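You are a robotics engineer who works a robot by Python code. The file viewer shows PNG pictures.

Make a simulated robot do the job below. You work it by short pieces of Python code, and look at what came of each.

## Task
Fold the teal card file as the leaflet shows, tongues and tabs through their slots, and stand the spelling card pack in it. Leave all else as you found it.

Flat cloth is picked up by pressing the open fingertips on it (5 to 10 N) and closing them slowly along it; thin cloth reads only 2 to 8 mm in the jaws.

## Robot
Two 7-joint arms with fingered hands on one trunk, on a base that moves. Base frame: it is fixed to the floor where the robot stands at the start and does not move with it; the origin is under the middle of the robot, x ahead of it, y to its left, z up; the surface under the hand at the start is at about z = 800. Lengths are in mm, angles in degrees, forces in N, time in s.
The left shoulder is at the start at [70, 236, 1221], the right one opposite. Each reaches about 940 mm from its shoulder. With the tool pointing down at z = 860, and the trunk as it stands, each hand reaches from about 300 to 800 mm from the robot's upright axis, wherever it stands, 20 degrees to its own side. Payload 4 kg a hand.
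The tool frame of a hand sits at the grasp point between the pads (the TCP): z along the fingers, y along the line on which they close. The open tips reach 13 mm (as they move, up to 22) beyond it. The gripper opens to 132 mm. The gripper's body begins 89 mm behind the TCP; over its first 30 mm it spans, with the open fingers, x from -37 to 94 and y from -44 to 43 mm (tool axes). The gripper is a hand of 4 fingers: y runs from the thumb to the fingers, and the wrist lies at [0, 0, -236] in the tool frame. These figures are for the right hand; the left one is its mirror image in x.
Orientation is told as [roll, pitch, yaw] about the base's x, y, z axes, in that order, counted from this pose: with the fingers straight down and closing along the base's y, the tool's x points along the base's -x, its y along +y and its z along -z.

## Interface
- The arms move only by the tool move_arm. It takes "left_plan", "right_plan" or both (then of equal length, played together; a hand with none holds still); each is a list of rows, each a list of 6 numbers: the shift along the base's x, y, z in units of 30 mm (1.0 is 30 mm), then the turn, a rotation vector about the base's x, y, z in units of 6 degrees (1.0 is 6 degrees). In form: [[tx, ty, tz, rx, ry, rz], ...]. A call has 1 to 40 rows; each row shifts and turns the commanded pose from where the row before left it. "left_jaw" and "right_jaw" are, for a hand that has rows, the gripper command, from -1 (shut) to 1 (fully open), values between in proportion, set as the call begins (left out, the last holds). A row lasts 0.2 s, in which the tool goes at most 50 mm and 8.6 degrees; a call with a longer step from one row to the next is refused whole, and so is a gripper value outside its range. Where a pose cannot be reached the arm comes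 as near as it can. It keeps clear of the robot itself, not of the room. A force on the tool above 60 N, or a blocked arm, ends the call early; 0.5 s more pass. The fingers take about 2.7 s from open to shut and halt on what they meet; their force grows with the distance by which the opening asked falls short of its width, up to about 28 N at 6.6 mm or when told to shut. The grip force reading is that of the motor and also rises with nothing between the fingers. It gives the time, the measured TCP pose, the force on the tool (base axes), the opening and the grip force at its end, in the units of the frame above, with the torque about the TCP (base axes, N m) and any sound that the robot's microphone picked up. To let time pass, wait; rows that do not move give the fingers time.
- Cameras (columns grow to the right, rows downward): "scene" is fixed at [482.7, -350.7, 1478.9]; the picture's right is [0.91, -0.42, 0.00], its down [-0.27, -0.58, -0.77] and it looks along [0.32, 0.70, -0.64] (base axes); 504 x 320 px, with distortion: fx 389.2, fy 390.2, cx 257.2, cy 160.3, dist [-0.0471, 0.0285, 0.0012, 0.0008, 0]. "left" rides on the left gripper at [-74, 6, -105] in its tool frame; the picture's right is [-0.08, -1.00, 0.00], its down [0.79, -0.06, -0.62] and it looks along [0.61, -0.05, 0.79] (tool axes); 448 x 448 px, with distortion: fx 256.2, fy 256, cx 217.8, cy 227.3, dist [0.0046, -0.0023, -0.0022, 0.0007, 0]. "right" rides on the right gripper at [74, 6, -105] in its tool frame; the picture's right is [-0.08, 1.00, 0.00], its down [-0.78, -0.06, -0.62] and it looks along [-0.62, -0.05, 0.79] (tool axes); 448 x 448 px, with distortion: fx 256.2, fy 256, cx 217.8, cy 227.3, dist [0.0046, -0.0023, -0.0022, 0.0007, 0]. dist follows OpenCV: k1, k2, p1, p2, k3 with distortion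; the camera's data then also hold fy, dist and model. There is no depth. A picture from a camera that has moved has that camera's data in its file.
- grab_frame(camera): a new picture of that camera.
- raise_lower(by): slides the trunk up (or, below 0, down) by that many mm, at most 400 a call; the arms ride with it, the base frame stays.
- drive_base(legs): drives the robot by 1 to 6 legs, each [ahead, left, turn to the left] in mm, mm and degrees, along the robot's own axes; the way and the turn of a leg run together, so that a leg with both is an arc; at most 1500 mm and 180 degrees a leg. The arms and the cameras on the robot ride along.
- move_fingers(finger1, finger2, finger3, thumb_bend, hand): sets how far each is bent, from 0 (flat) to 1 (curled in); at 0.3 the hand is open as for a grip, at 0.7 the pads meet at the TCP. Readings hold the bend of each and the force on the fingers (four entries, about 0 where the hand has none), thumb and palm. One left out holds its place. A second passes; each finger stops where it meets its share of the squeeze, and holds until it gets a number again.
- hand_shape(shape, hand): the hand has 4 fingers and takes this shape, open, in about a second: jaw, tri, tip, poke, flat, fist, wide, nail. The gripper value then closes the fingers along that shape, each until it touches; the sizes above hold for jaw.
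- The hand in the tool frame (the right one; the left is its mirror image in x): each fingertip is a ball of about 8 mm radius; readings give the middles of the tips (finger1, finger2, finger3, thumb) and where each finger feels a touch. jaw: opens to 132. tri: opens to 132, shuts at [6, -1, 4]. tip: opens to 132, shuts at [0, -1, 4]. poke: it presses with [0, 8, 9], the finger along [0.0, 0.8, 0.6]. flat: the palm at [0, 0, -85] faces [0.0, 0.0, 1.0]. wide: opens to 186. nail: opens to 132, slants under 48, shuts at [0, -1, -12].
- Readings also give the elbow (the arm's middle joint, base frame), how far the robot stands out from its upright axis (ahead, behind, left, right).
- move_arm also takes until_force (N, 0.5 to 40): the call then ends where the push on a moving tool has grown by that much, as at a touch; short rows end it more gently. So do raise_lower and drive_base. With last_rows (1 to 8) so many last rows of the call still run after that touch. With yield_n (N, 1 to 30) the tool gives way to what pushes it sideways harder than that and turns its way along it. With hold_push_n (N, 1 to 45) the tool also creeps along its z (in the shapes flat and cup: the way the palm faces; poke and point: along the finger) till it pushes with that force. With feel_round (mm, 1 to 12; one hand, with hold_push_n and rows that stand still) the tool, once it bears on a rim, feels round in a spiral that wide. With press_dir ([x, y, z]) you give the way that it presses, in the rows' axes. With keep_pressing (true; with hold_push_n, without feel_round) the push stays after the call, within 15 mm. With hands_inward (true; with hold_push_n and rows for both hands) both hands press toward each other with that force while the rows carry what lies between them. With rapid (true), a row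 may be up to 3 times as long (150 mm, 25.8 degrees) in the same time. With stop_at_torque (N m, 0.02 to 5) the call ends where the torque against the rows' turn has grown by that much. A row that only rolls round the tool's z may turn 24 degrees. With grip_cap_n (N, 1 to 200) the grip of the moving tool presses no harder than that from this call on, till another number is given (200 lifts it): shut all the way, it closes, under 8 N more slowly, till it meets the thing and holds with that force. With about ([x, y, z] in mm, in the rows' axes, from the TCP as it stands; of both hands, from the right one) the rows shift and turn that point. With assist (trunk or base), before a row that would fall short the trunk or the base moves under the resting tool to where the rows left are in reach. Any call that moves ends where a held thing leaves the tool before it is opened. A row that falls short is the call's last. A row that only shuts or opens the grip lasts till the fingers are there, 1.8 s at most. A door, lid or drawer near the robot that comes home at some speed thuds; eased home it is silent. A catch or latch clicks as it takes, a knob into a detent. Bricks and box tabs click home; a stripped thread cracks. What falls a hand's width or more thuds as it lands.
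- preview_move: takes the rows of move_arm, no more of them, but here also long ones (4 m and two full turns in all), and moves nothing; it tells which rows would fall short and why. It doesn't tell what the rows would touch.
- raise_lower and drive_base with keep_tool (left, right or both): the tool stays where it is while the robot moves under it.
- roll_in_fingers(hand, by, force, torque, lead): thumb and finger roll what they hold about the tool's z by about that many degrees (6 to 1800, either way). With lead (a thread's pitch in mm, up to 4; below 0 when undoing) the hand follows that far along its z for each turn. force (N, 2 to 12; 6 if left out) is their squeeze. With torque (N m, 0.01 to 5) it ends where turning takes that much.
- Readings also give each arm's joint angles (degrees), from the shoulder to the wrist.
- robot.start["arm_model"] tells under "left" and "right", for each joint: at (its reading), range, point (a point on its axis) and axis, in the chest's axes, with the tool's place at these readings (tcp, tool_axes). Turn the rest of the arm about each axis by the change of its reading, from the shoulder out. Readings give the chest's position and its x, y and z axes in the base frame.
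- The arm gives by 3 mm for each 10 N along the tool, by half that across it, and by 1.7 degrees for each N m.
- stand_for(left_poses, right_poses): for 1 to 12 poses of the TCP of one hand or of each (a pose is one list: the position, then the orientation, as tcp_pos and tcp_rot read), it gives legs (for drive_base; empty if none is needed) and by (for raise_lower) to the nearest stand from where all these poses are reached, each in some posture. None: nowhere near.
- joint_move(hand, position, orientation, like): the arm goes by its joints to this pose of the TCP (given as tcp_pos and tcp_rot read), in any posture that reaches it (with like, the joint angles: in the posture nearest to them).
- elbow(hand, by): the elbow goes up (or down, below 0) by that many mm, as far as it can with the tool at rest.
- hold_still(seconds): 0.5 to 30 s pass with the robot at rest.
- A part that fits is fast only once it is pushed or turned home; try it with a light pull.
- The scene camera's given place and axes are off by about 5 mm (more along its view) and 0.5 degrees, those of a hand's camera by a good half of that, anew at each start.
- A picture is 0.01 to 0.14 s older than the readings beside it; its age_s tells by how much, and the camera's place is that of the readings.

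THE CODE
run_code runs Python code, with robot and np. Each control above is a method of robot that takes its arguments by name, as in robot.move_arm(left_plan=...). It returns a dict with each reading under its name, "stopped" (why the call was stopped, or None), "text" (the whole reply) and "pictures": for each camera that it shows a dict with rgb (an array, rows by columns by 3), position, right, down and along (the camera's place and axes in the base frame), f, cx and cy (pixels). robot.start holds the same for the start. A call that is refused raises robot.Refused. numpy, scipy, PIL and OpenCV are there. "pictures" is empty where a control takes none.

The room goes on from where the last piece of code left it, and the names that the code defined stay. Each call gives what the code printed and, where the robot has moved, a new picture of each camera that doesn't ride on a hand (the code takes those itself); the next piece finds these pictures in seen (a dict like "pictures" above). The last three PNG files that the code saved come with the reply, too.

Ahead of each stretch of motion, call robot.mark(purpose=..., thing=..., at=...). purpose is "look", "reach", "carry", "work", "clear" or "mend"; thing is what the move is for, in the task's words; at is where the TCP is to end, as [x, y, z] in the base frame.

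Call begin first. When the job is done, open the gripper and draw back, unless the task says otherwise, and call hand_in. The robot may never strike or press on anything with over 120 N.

Request:
begin()

```text
The code runs in /workdir/runs/start0.
clock: 0.0
left_tcp_pos: [393.9, 484.1, 1003.1]
left_tcp_rot: [-0.1, 0.2, -0.1]
left_contact_force: [0.4, 1.0, 0.5]
left_torque: [0.01, 0.01, -0.01]
left_gripper_width: 131.8
left_grip_force: 0.0
left_shape: jaw
left_bend: [0.3, 0.3, 0.3, 0.3]
left_finger forces: [0.0, 0.0, 0.0, 0.0, 0.0, 0.0]
left_fingertips: [[-22.9, 73.4, 4.9], [0.3, 74.6, 4.2], [23.3, 74.0, 3.9], [-0.2, -75.4, 4.3]]
left_joint angles: [-5.2, 128.6, -8.4, 118.1, -58.0, 26.8, -145.2]
left_elbow: [120.9, 514.3, 1429.3]
right_tcp_pos: [559.3, 2.6, 1026.3]
right_tcp_rot: [-0.1, 0.1, 0.0]
right_contact_force: [-0.1, 0.3, 0.7]
right_torque: [-0.01, 0.0, 0.03]
right_gripper_width: 131.8
right_grip_force: 0.1
right_shape: jaw
right_bend: [0.3, 0.3, 0.3, 0.3]
right_finger forces: [0.0, 0.1, 0.0, 0.1, 0.1, 0.0]
right_fingertips: [[22.4, 74.0, 5.7], [0.3, 74.3, 5.2], [-23.2, 73.7, 4.8], [0.4, -74.8, 4.0]]
right_joint angles: [113.0, 5.3, -104.0, 77.6, -83.7, 24.8, 70.8]
right_elbow: [394.4, -238.4, 1350.5]
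trunk travel left (down, up): [-700.0, 240.0]
robot x, y, heading: [2.4, -0.7, 0.0]
stands out: [610.0, 288.0, 593.0, 308.0]
chest position: [4.7, 3.0, 1220.3]
chest axes: [[1.0, 0.0, -0.0032], [0.0, 1.0, -0.0018], [0.0032, 0.0018, 1.0]]
at 0 s; pictures: scene
```

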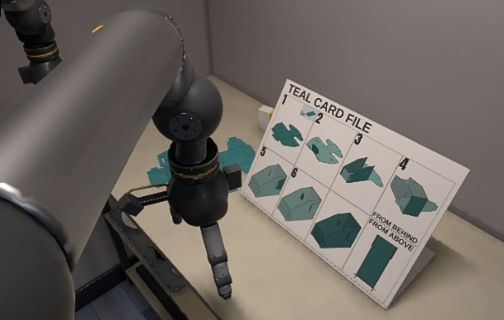

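```python
from PIL import Image
import cv2, os, json
print(robot.start.keys())
def save(p,name,s=2):
    im=Image.fromarray(p['rgb']); im=im.resize((im.width*s,im.height*s),Image.LANCZOS); im.save(name)
P={}
for c in ['scene','left','right']:
    r=robot.grab_frame(camera=c)
    print(r.keys())
    p=r['pictures'][c]; P[c]=p
    print({k:v for k,v in p.items() if k!='rgb'})
    save(p,c+'.png',3 if c=='scene' else 2)
print(robot.start['arm_model'])
```

```text
dict_keys(['stopped', 'text', 'clock', 'left_tcp_pos', 'left_tcp_rot', 'left_contact_force', 'left_torque', 'left_gripper_width', 'left_grip_force', 'left_shape', 'left_bend', 'left_finger forces', 'left_fingertips', 'left_joint angles', 'left_elbow', 'right_tcp_pos', 'right_tcp_rot', 'right_contact_force', 'right_torque', 'right_gripper_width', 'right_grip_force', 'right_shape', 'right_bend', 'right_finger forces', 'right_fingertips', 'right_joint angles', 'right_elbow', 'trunk travel left (down, up)', 'robot x, y, heading', 'stands out', 'chest position', 'chest axes', 'pictures', 'arm_model'])
dict_keys(['stopped', 'text', 'taken', 'pictures'])
{'position': array([ 482.7, -350.7, 1478.9]), 'right': array([ 0.9089, -0.4169,  0.    ]), 'down': array([-0.2663, -0.5805, -0.7695]), 'along': array([ 0.3208,  0.6994, -0.6386]), 'f': 389.2, 'cx': 257.2, 'cy': 160.3, 'fy': 390.2, 'dist': array([-0.0471,  0.0285,  0.0012,  0.0008,  0.    ]), 'model': 'radial', 'age_s': 0.098}
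dict_keys(['stopped', 'text', 'taken', 'pictures'])
{'position': array([ 466.2,  490.9, 1109.6]), 'right': array([ 0.0784, -0.9969,  0.0016]), 'down': array([-0.7842, -0.0607,  0.6176]), 'along': array([-0.6156, -0.0497, -0.7865]), 'f': 256.2, 'cx': 217.8, 'cy': 227.3, 'fy': 256.0, 'dist': array([ 0.0046, -0.0023, -0.0022,  0.0007,  0.    ]), 'model': 'radial', 'age_s': 0.036}
dict_keys(['stopped', 'text', 'taken', 'pictures'])
{'position': array([ 486.2,    9.2, 1131.7]), 'right': array([7.75e-02, 9.97e-01, 1.00e-04]), 'down': array([ 0.7854, -0.0611,  0.6159]), 'along': array([ 0.6142, -0.0476, -0.7878]), 'f': 256.2, 'cx': 217.8, 'cy': 227.3, 'fy': 256.0, 'dist': array([ 0.0046, -0.0023, -0.0022,  0.0007,  0.    ]), 'model': 'radial', 'age_s': 0.043}
{'left': {'at': [-5.17, 128.56, -8.43, 118.05, -58.0, 26.78, -145.24], 'range': [[-66.0, 170.0], [-23.0, 147.0], [-147.0, 147.0], [2.0, 144.0], [-84.0, 84.0], [-115.0, 115.0], [-172.0, 172.0]], 'point': [[66.1, 160.1, 0.8], [66.1, 233.3, 0.9], [71.7, 314.7, 65.8], [115.5, 507.4, 210.8], [365.5, 450.2, 93.6], [386.0, 479.4, 23.8], [386.3, 479.6, -31.2]], 'axis': [[0.0, -1.0, -0.0018], [0.9962, 0.0002, -0.0869], [-0.0541, -0.7809, -0.6223], [-0.2133, 0.6179, -0.7568], [-0.5066, -0.7323, -0.4552], [-0.8215, 0.5702, -0.0031], [-0.0055, -0.0025, 1.0]], 'slides': [False, False, False, False, False, False, False], 'tcp': [387.3, 480.0, -212.6], 'tool_axes': [[-1.0, 0.0, -0.0055], [0.0, 1.0, 0.0025], [0.0055, 0.0025, -1.0]]}, 'right': {'at': [113.01, 5.35, -103.99, 77.55, -83.68, 24.75, 70.8], 'range': [[-66.0, 170.0], [-23.0, 147.0], [-147.0, 147.0], [2.0, 144.0], [-84.0, 84.0], [-115.0, 115.0], [-172.0, 172.0]], 'point': [[66.1, -164.4, 0.2], [66.1, -237.7, 0.1], [161.4, -247.5, 40.9], [389.6, -240.0, 130.4], [520.5, 9.3, 116.8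], [551.9, -1.3, 45.7], [552.2, -1.2, -9.3]], 'axis': [[0.0, -1.0, -0.0018], [0.3939, 0.0016, -0.9191], [0.9151, -0.0939, 0.392], [-0.3615, 0.2391, 0.9012], [0.8552, -0.3, 0.4227], [0.3294, 0.9442, 0.0039], [0.0054, 0.0022, -1.0]], 'slides': [False, False, False, False, False, False, False], 'tcp': [553.2, -0.8, -190.6], 'tool_axes': [[-1.0, 0.0005, -0.0054], [0.0005, 1.0, 0.0022], [0.0054, 0.0022, -1.0]]}}
at 0 s; pictures: scene.png, left.png, right.png
```

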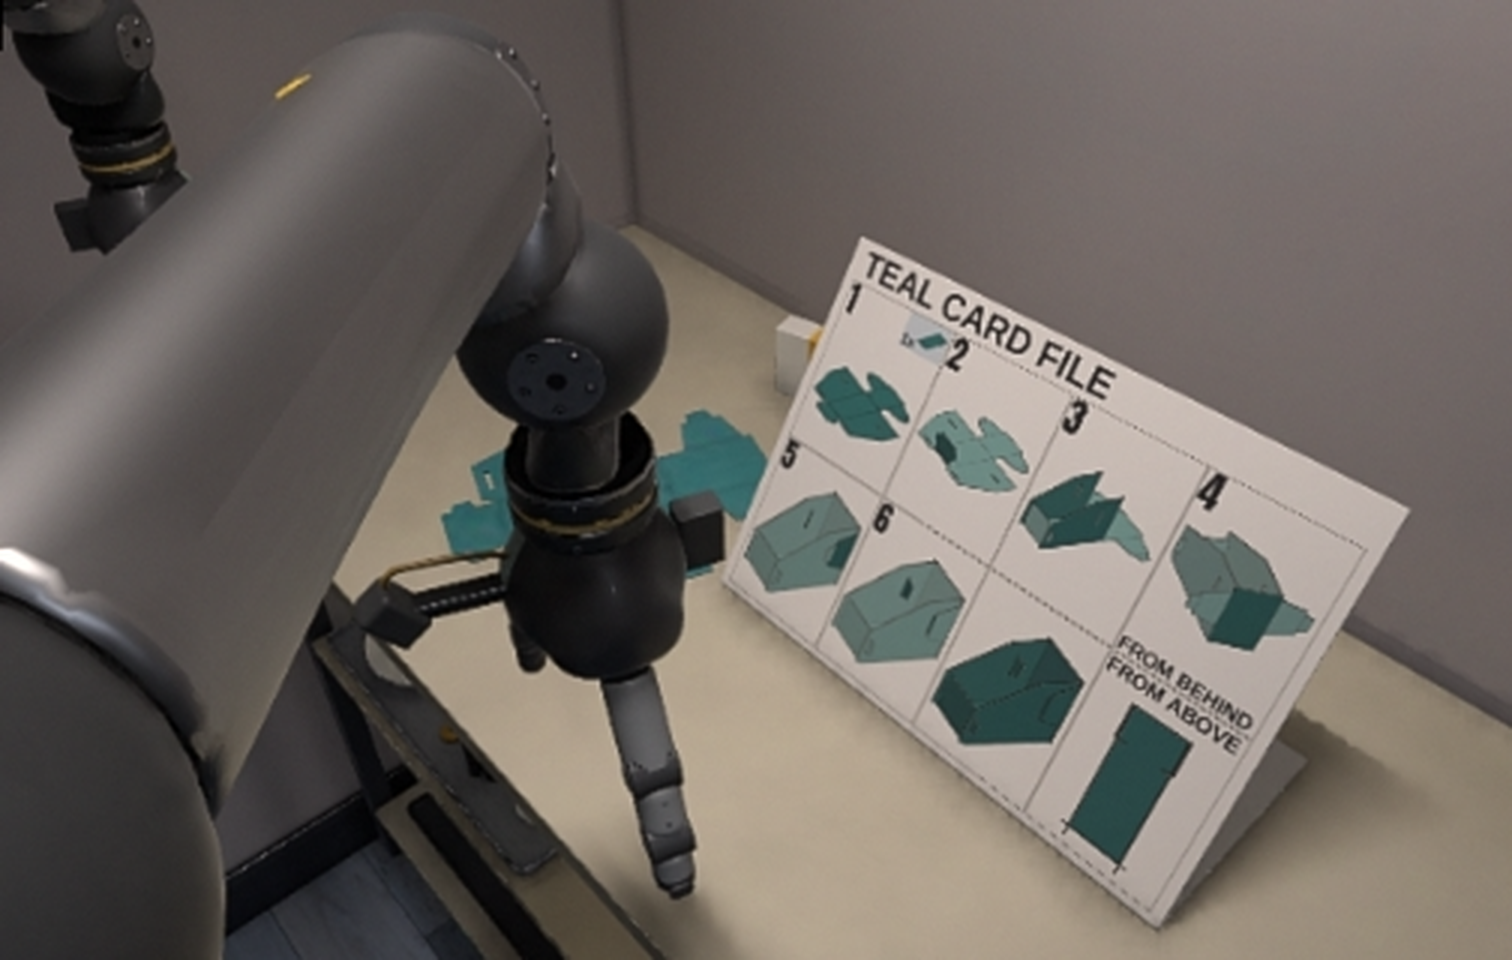

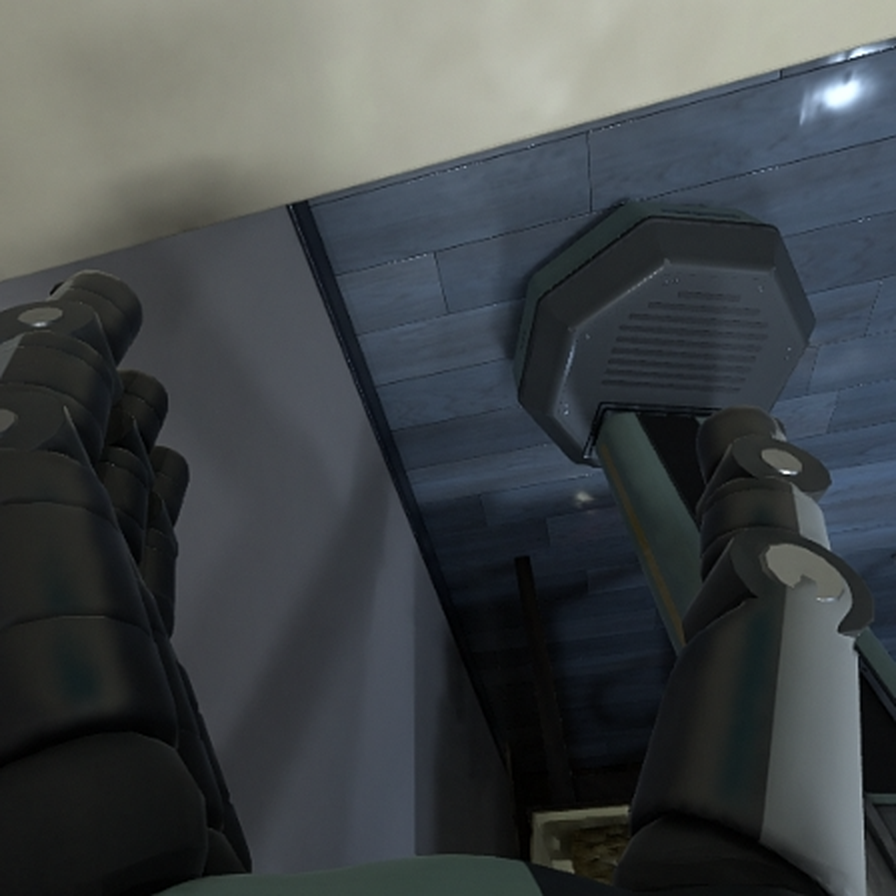

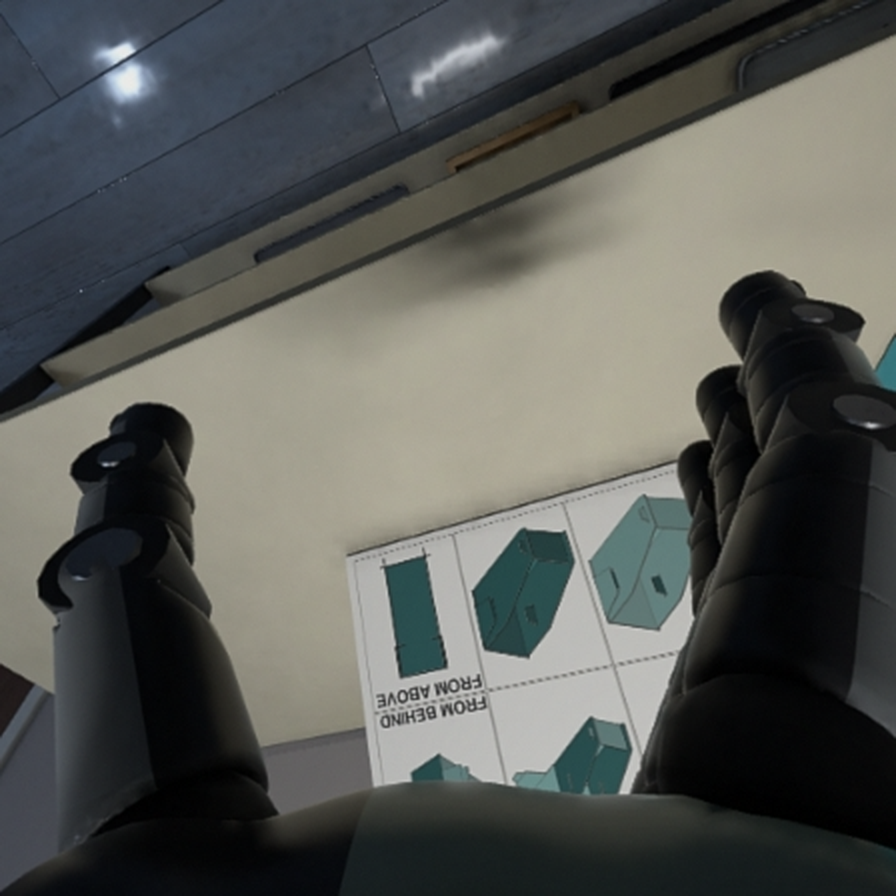

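```python
from scipy.spatial.transform import Rotation as Rot
def K(p): return np.array([[p['f'],0,p['cx']],[0,p['fy'],p['cy']],[0,0,1.]])
def RC(p): return np.array([p['right'],p['down'],p['along']])
def ray(p,uv):
    uv=np.array(uv,float).reshape(-1,1,2)
    n=cv2.undistortPoints(uv,K(p),np.array(p['dist'],float)).reshape(-1,2)
    d=np.c_[n,np.ones(len(n))]@RC(p)
    return d/np.linalg.norm(d,axis=1)[:,None]
def onz(p,uv,z=800):
    d=ray(p,uv); o=np.array(p['position']); t=(z-o[2])/d[:,2]
    return o+d*t[:,None]
def proj(p,X):
    X=np.array(X,float).reshape(-1,3)
    c=(X-np.array(p['position']))@RC(p).T
    x=c[:,0]/c[:,2]; y=c[:,1]/c[:,2]; k1,k2,p1,p2,k3=p['dist']; r2=x*x+y*y
    f=1+k1*r2+k2*r2*r2
    xd=x*f+2*p1*x*y+p2*(r2+2*x*x); yd=y*f+p1*(r2+2*y*y)+2*p2*x*y
    return np.c_[p['f']*xd+p['cx'],p['fy']*yd+p['cy']]
def tri(ps,uvs):
    A=np.zeros((3,3));b=np.zeros(3)
    for p,uv in zip(ps,uvs):
        d=ray(p,uv)[0]; M=np.eye(3)-np.outer(d,d); A+=M; b+=M@np.array(p['position'])
    X=np.linalg.solve(A,b)
    return X,[np.round(proj(p,X)[0]-np.array(uv),1) for p,uv in zip(ps,uvs)]
def grab(c,n=6):
    ps=[robot.grab_frame(camera=c)['pictures'][c] for i in range(n)]
    p=dict(ps[-1]); p['rgb']=np.mean([q['rgb'].astype(float) for q in ps],0).round().astype(np.uint8)
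    return p
def crop(p,box,s,name=None):
    im=Image.fromarray(p['rgb']).crop(box); im=im.resize((im.width*s,im.height*s),Image.LANCZOS)
    if name: im.save(name)
    return im
def rect(p,o,ex,ey,w,h,s):
    # plane picture: o top-left, ex right, ey down, size mm, s px/mm
    u,v=np.meshgrid(np.arange(int(w*s))/s,np.arange(int(h*s))/s)
    X=np.array(o)+u[...,None]*np.array(ex)+v[...,None]*np.array(ey)
    q=proj(p,X.reshape(-1,3)).reshape(*u.shape,2).astype(np.float32)
    return cv2.remap(p['rgb'],q[...,0],q[...,1],cv2.INTER_CUBIC)
S0=grab('scene',12); R0=grab('right',6); L0=grab('left',6)
print(np.abs(S0['rgb'].astype(int)-P['scene']['rgb']).mean())
print('leaflet bottom',onz(S0,[[722/3,585/3],[1158/3,928/3]]))
print('right cam corner',onz(R0,[[347/2,555/2]]))
print(tri([S0,R0],[[1158/3,928/3],[347/2,555/2]]))
print('table edge',onz(R0,[[0,420/2],[890/2,37/2]]),onz(L0,[[0,280/2],[890/2,37/2]]))
print('blank',onz(S0,np.array([[443,515],[475,465],[695,410],[765,455],[740,520],[695,575],[455,555]])/3))
print('pack',onz(S0,np.array([[778,390],[795,398]])/3))
print('corner',onz(S0,np.array([[632,226],[1510,730]])/3))
src=np.float32([[862,237],[1409,510],[1158,928],[722,585]])/3
H=cv2.getPerspectiveTransform(src,np.float32([[0,0],[1600,0],[1600,1100],[0,1100]]))
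Image.fromarray(cv2.warpPerspective(S0['rgb'],H,(1600,1100),flags=cv2.INTER_LANCZOS4)).save('leaf.png')
```

```text
0.6018415178571429
leaflet bottom [[ 730.89604311  288.29761895  800.        ]
 [ 861.43948965 -106.1388308   800.        ]]
right cam corner [[ 861.76453944 -106.28856458  800.        ]]
(array([ 861.32966327, -106.20268554,  800.30992875]), [array([ 0., -0.]), array([ 0., -0.])])
table edge [[ 685.02630148 -347.37702826  800.        ]
 [ 498.71946553  236.1364326   800.        ]] [[336.74053409 744.57742997 800.        ]
 [487.02109633 279.14143553 800.        ]]
blank [[540.37596002 471.23939673 800.        ]
 [582.94162218 528.81589853 800.        ]
 [800.69431609 523.16874231 800.        ]
 [833.9110316  429.80979072 800.        ]
 [776.31759444 355.78581965 800.        ]
 [715.04393718 308.44433232 800.        ]
 [538.45698998 415.7472634  800.        ]]
pack [[889.08094685 519.86054086 800.        ]
 [898.6870644  500.33665628 800.        ]]
corner [[ 872.25846936  914.10064507  800.        ]
 [1196.94002198  -91.39156784  800.        ]]
at 0 s; pictures: leaf.png
```

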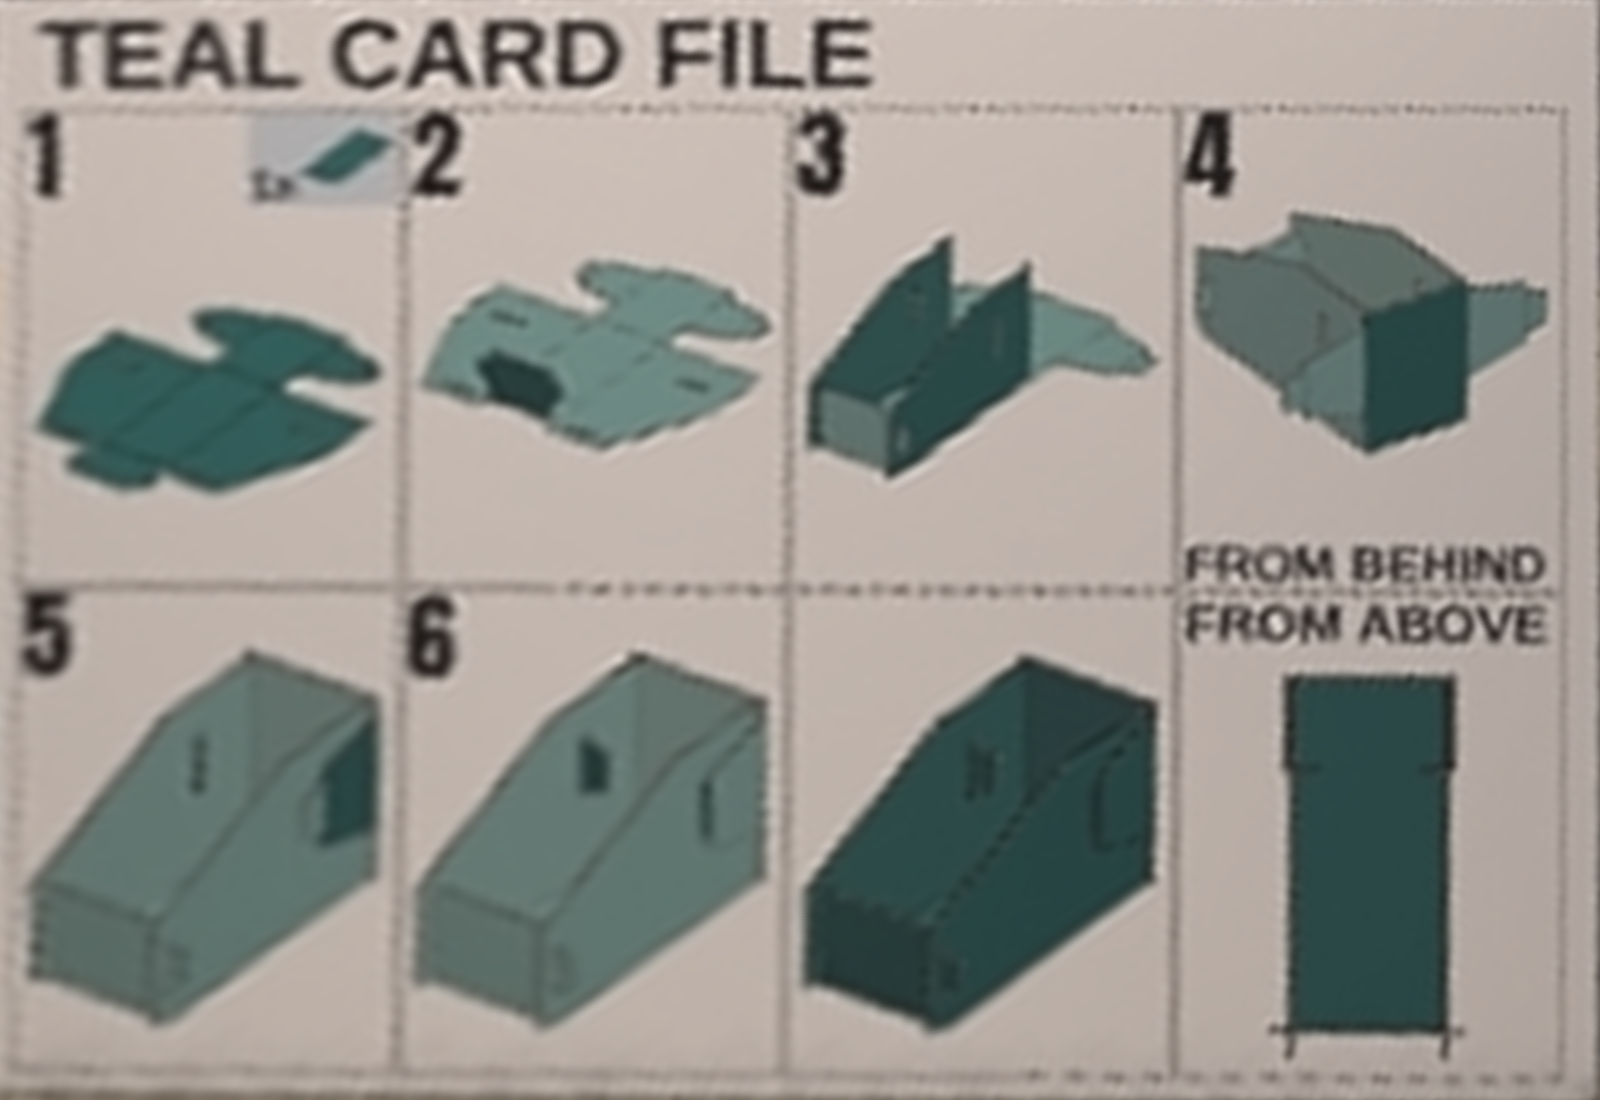

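```python
th=np.radians(17.8); U=np.array([np.cos(th),np.sin(th),0]); V=np.array([-np.sin(th),np.cos(th),0]); Z=np.array([0,0,1.])
def tf(X): X=np.atleast_2d(X); return np.round(np.c_[X@U,X@V,X[:,2]],1)
print('left wall at floor',tf(onz(L0,np.array([[308,203],[410,480],[510,760]])/2,0)))
print('left wall scene',tf(onz(S0,np.array([[228,940],[385,840]])/3,0)))
print('edge',tf(onz(L0,[[0,280/2],[890/2,37/2]])),tf(onz(R0,[[0,420/2],[890/2,37/2]])))
print('corner',tf(onz(S0,np.array([[632,226],[1510,730]])/3)))
print('leaflet',tf(onz(S0,[[722/3,585/3],[1158/3,928/3]])))
print('blank',tf(onz(S0,np.array([[443,515],[475,465],[695,410],[765,455],[740,520],[695,575],[455,555]])/3)))
crop(S0,(130,90,300,210),8,'a.png')
im=crop(R0,(165,220,365,410),6).rotate(180); im.save('b.png')
```

```text
left wall at floor [[  421.    624.1     0. ]
 [ -327.6   616.3     0. ]
 [-2312.5   613.5     0. ]]
left wall scene [[351.7 614.    0. ]
 [587.8 611.3   0. ]]
edge [[548.2 606.  800. ]
 [549.  116.9 800. ]] [[ 546.  -540.2  800. ]
 [ 547.    72.4  800. ]]
corner [[1109.9  603.7  800. ]
 [1111.7 -452.9  800. ]]
leaflet [[ 784.    51.1  800. ]
 [ 787.8 -364.4  800. ]]
blank [[658.6 283.5 800. ]
 [716.7 325.3 800. ]
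 [922.3 253.4 800. ]
 [925.4 154.3 800. ]
 [847.9 101.4 800. ]
 [775.1  75.1 800. ]
 [639.8 231.2 800. ]]
at 0 s; pictures: a.png, b.png
```

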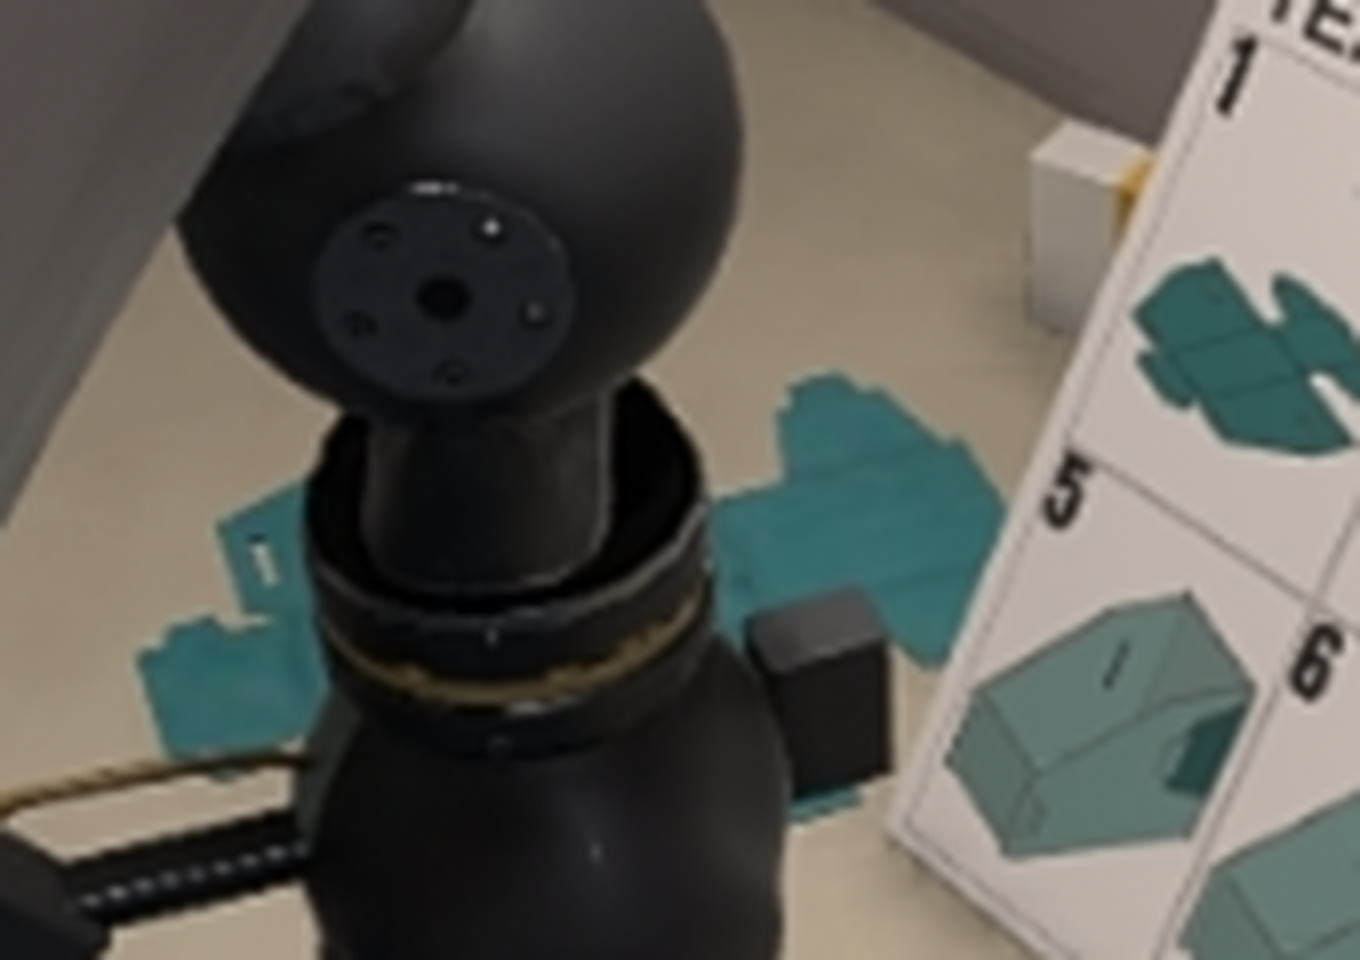

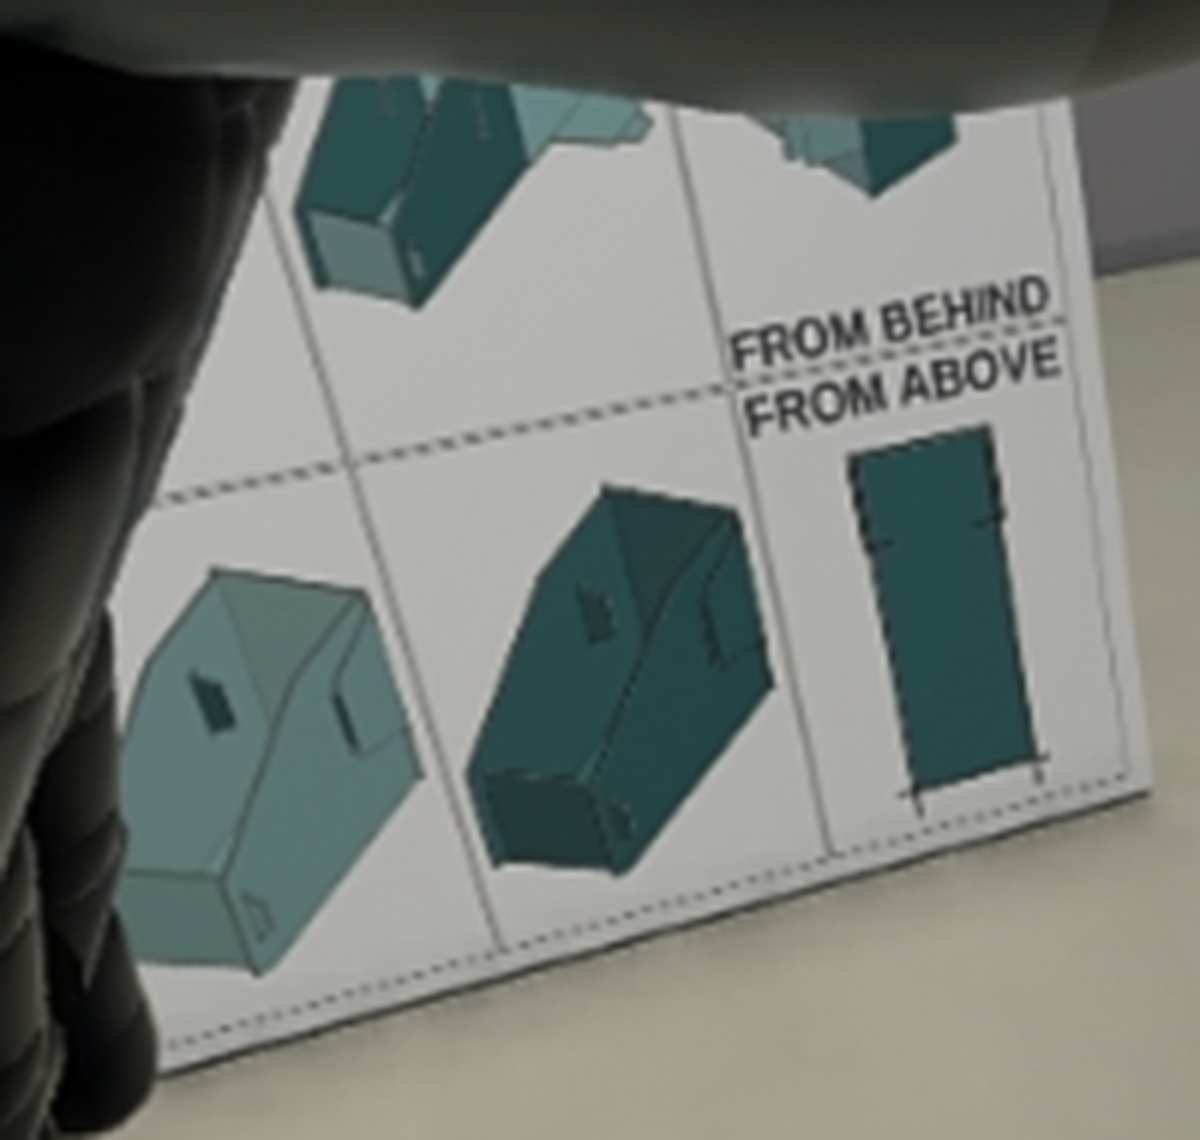

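```python
from scipy.spatial.transform import Slerp
np.set_printoptions(precision=1,suppress=True,linewidth=160)
RD=np.diag([-1.,1,-1])
def Rm(rpy): return Rot.from_euler('xyz',rpy,degrees=True).as_matrix()@RD
def rpy(R): return Rot.from_matrix(R@RD).as_euler('xyz',degrees=True)
def rv(v): return Rot.from_rotvec(np.radians(np.array(v,float))).as_matrix()
last=dict(robot.start)
CMD={h:[np.array(last[h+'_tcp_pos'],float),Rm(last[h+'_tcp_rot'])] for h in ('left','right')}
def meas(h,r=None):
    r=r or last
    return np.array(r[h+'_tcp_pos'],float),Rm(r[h+'_tcp_rot'])
def sync(h): CMD[h]=list(meas(h))
def upd(r):
    for k,v in r.items():
        if k!='pictures': last[k]=v
    return r
def show(r=None,hands=('left','right'),more=False):
    r=r or last
    print('t',r['clock'],'stopped:',r['stopped'])
    for h in hands:
        if h+'_tcp_pos' not in r: continue
        e=np.array(r[h+'_elbow'])
        print(h,np.array(r[h+'_tcp_pos']),np.array(r[h+'_tcp_rot']),'F',np.array(r[h+'_contact_force']),'w',r[h+'_gripper_width'],'ff',r[h+'_finger forces'],'elbow',e,'v%.0f'%(e@V),'err',np.array(r[h+'_tcp_pos'])-CMD[h][0])
        if more: print('   tips',r[h+'_fingertips'],'bend',r[h+'_bend'],'q',r[h+'_joint angles'])
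    for l in r['text'].split('\n'):
        if not l.startswith(('left_','right_','clock','trunk travel','robot x','stands out','chest')): print('  |',l)
def path(p0,R0,wps,n=None,step=30,rstep=7,ease=True):
    # wps: list of (p,R); gives list of poses
    Ps=[np.array(p0,float)]+[np.array(w[0],float) for w in wps]; Rs=[R0]+[w[1] for w in wps]
    c=[max(np.linalg.norm(Ps[i+1]-Ps[i])/step,np.degrees(Rot.from_matrix(Rs[i+1]@Rs[i].T).magnitude())/rstep,1e-6) for i in range(len(wps))]
    s=np.r_[0,np.cumsum(c)]
    if n is None: n=int(np.ceil(s[-1]))+(2 if ease and s[-1]>2 else 0)
    n=max(n,1)
    w=np.ones(n)
    if ease and n>=5: w[0]=w[-1]=0.35; w[1]=w[-2]=0.8
    t=np.minimum(np.cumsum(w)/w.sum()*s[-1],s[-1])
    sl=Slerp(s,Rot.from_matrix(np.array(Rs)))
    return [(np.array([np.interp(x,s,[p[k] for p in Ps]) for k in range(3)]),sl(x).as_matrix()) for x in t]
def torows(p0,R0,poses):
    rows=[]
    for p,R in poses:
        rows.append([float(x) for x in np.r_[(p-p0)/30,np.degrees(Rot.from_matrix(R@R0.T).as_rotvec())/6]]); p0,R0=p,R
    return rows
def plan(left=None,right=None,n=None,**kw):
    W={'left':left,'right':right}; W={h:w for h,w in W.items() if w is not None}
    if n is None: n=max(len(path(*CMD[h],w,**kw)) for h,w in W.items())
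    return {h:path(*CMD[h],w,n=n,**kw) for h,w in W.items()}
def run(pl,hold=0,**kw):
    a={h+'_plan':torows(*CMD[h],ps)+[[0.]*6]*hold for h,ps in pl.items()}
    r=upd(robot.move_arm(**a,**kw))
    for h,ps in pl.items():
        if r['stopped'] or 'hold_push_n' in kw or 'yield_n' in kw: sync(h)
        else: CMD[h]=[ps[-1][0].copy(),ps[-1][1].copy()]
    return r
def prev(pl):
    r=robot.preview_move(**{h+'_plan':torows(*CMD[h],ps) for h,ps in pl.items()}); print(r['text']); return r
pl=plan(left=[((450,460,990),Rm([0,0,90])),((505,440,950),Rm([0,0,179]))],rstep=8)
print(len(pl['left']))
r=prev(pl); print(r.keys())
```

```text
25
every row is in reach
left fingertips at the last pose, as now bent (base frame): [[480.0, 365.0, 946.0], [503.0, 364.0, 946.0], [526.0, 364.0, 946.0], [505.0, 514.0, 947.0]]
dict_keys(['stopped', 'text', 'every row is in reach', 'left fingertips at the last pose, as now bent (base frame)', 'pictures'])
at 0 s; pictures: scene
```

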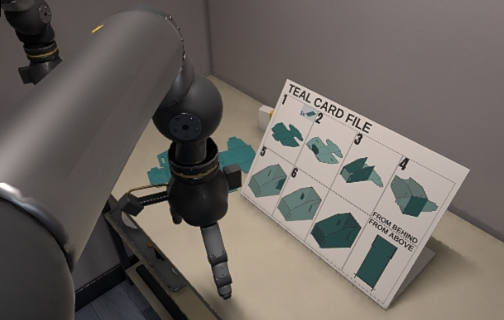

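```python
robot.mark(purpose='reach',thing='teal card file blank',at=[505,440,950])
r=run(pl); show(r,more=True)
L1=grab('left'); save(L1,'a.png',3)
```

```text
t 6.2 stopped: None
left [502.8 438.3 951.7] [  0.2  -0.3 179.2] F [ 0.6 -0.3 -0.4] w 131.8 ff [0.0, 0.1, 0.0, 0.0, 0.1, 0.0] elbow [ 236.   508.  1358.4] v412 err [-2.2 -1.7  1.7]
   tips [[-22.9, 73.4, 4.9], [0.3, 74.6, 4.2], [23.3, 74.0, 3.9], [-0.2, -75.4, 4.3]] bend [0.3, 0.3, 0.3, 0.3] q [-42.6, 125.7, 28.3, 100.8, -65.4, 21.4, 36.0]
right [ 558.9    2.2 1026.5] [-0.1  0.1  0. ] F [ 0.1  0.8 -0.5] w 131.8 ff [0.0, 0.1, 0.0, 0.1, 0.0, 0.0] elbow [ 394.4 -238.4 1350.5] v-348 err [-0.4 -0.4  0.2]
   tips [[22.4, 74.0, 5.7], [0.3, 74.3, 5.2], [-23.2, 73.7, 4.8], [0.4, -74.8, 4.0]] bend [0.3, 0.3, 0.3, 0.3] q [113.1, 5.4, -103.9, 77.7, -83.8, 24.8, 70.9]
  | left joints allow a turn about the tool's z of: [220.0, -140.0]
at 6 s; pictures: scene, a.png
```

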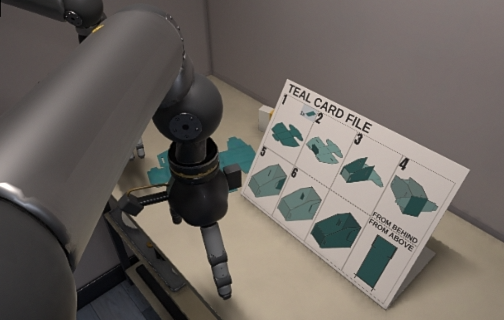

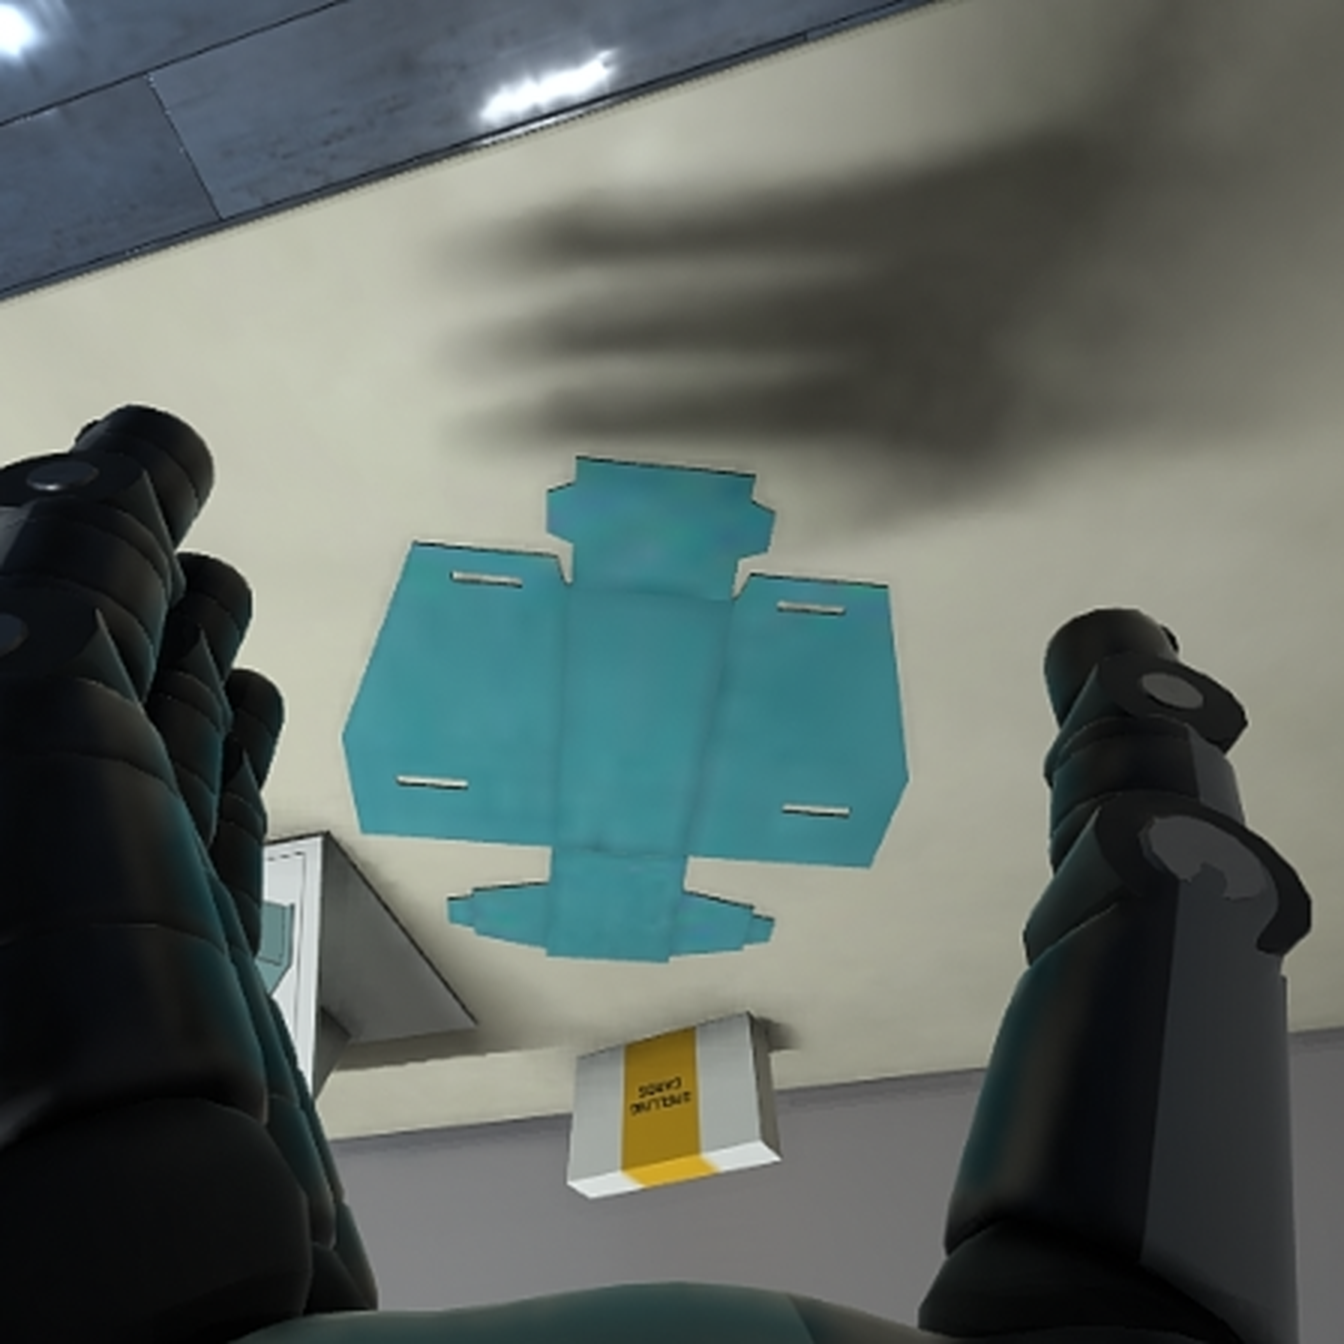

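```python
from PIL import ImageDraw
def top(p,x0,x1,y0,y1,s,z=801.5,name=None,grid=20):
    # x up, y to the left
    im=Image.fromarray(rect(p,(x1,y1,z),(0,-1,0),(-1,0,0),y1-y0,x1-x0,s)); d=ImageDraw.Draw(im)
    for x in range(int(np.ceil(x0/grid)*grid),int(x1)+1,grid):
        d.text((2,(x1-x)*s-5),str(x),fill=(255,0,0))
        for y in range(int(np.ceil(y0/grid)*grid),int(y1)+1,grid):
            a,b=(y1-y)*s,(x1-x)*s; d.line([a-2,b,a+2,b],fill=(255,0,0)); d.line([a,b-2,a,b+2],fill=(255,0,0))
    for y in range(int(np.ceil(y0/grid)*grid),int(y1)+1,grid): d.text(((y1-y)*s-8,2),str(y),fill=(255,0,0))
    if name: im.save(name)
    return im
top(L1,520,860,280,580,4,name='a.png'); top(S0,520,860,280,580,4,name='b.png')
pts={'front':[[577,457],[755,475],[753,502],[775,512],[768,551],[738,561],[733,599],[570,584],[573,546],[547,531],[548,491],[575,484]],
'rside':[[558,555],[414,541],[343,738],[361,832],[551,847]],'lside':[[751,574],[888,586],[908,777],[870,867],[688,857]],
'slots':[[453,575],[521,583],[779,605],[845,611],[398,780],[467,785],[783,808],[849,812]],
'back':[[550,880],[474,889],[472,895],[449,898],[448,921],[471,926],[471,934],[547,947],[547,955],[668,962],[669,955],[742,950],[743,942],[768,940],[774,918],[754,913],[754,906],[684,890]],
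'pack':[[580,1056],[749,1012],[766,1019]],'leaf':[[328,832],[476,1025]]}
for k,v in pts.items(): print(k,onz(L1,(np.array(v)+0.5)/3-0.5,801.5)[:,:2].round(1).tolist())
```

```text
front [[530.6, 414.2], [533.0, 475.8], [543.0, 476.5], [546.3, 484.9], [561.9, 484.9], [566.8, 474.3], [583.3, 474.6], [580.8, 411.7], [564.5, 412.8], [559.1, 403.4], [543.6, 404.1], [540.4, 413.5]]
rside [[568.6, 407.2], [566.4, 354.5], [666.8, 310.3], [729.8, 307.6], [734.7, 401.5]]
lside [[571.9, 480.0], [573.8, 532.8], [673.9, 567.7], [739.3, 565.5], [737.7, 471.2]]
slots [[579.8, 367.4], [581.6, 393.0], [584.9, 492.8], [586.0, 518.9], [691.8, 331.1], [692.9, 363.0], [698.4, 513.4], [699.1, 545.6]]
back [[761.2, 400.5], [771.7, 359.9], [776.9, 358.5], [780.4, 345.9], [801.4, 343.2], [805.2, 355.6], [812.9, 355.0], [822.7, 397.6], [830.8, 397.4], [833.1, 468.1], [825.8, 468.1], [817.9, 509.7], [809.9, 509.2], [807.0, 523.1], [786.1, 523.2], [782.3, 511.5], [776.1, 510.6], [764.8, 471.5]]
pack [[949.7, 417.0], [885.2, 523.2], [892.9, 535.2]]
leaf [[731.0, 291.2], [913.6, 349.9]]
at 6 s; pictures: a.png, b.png
```

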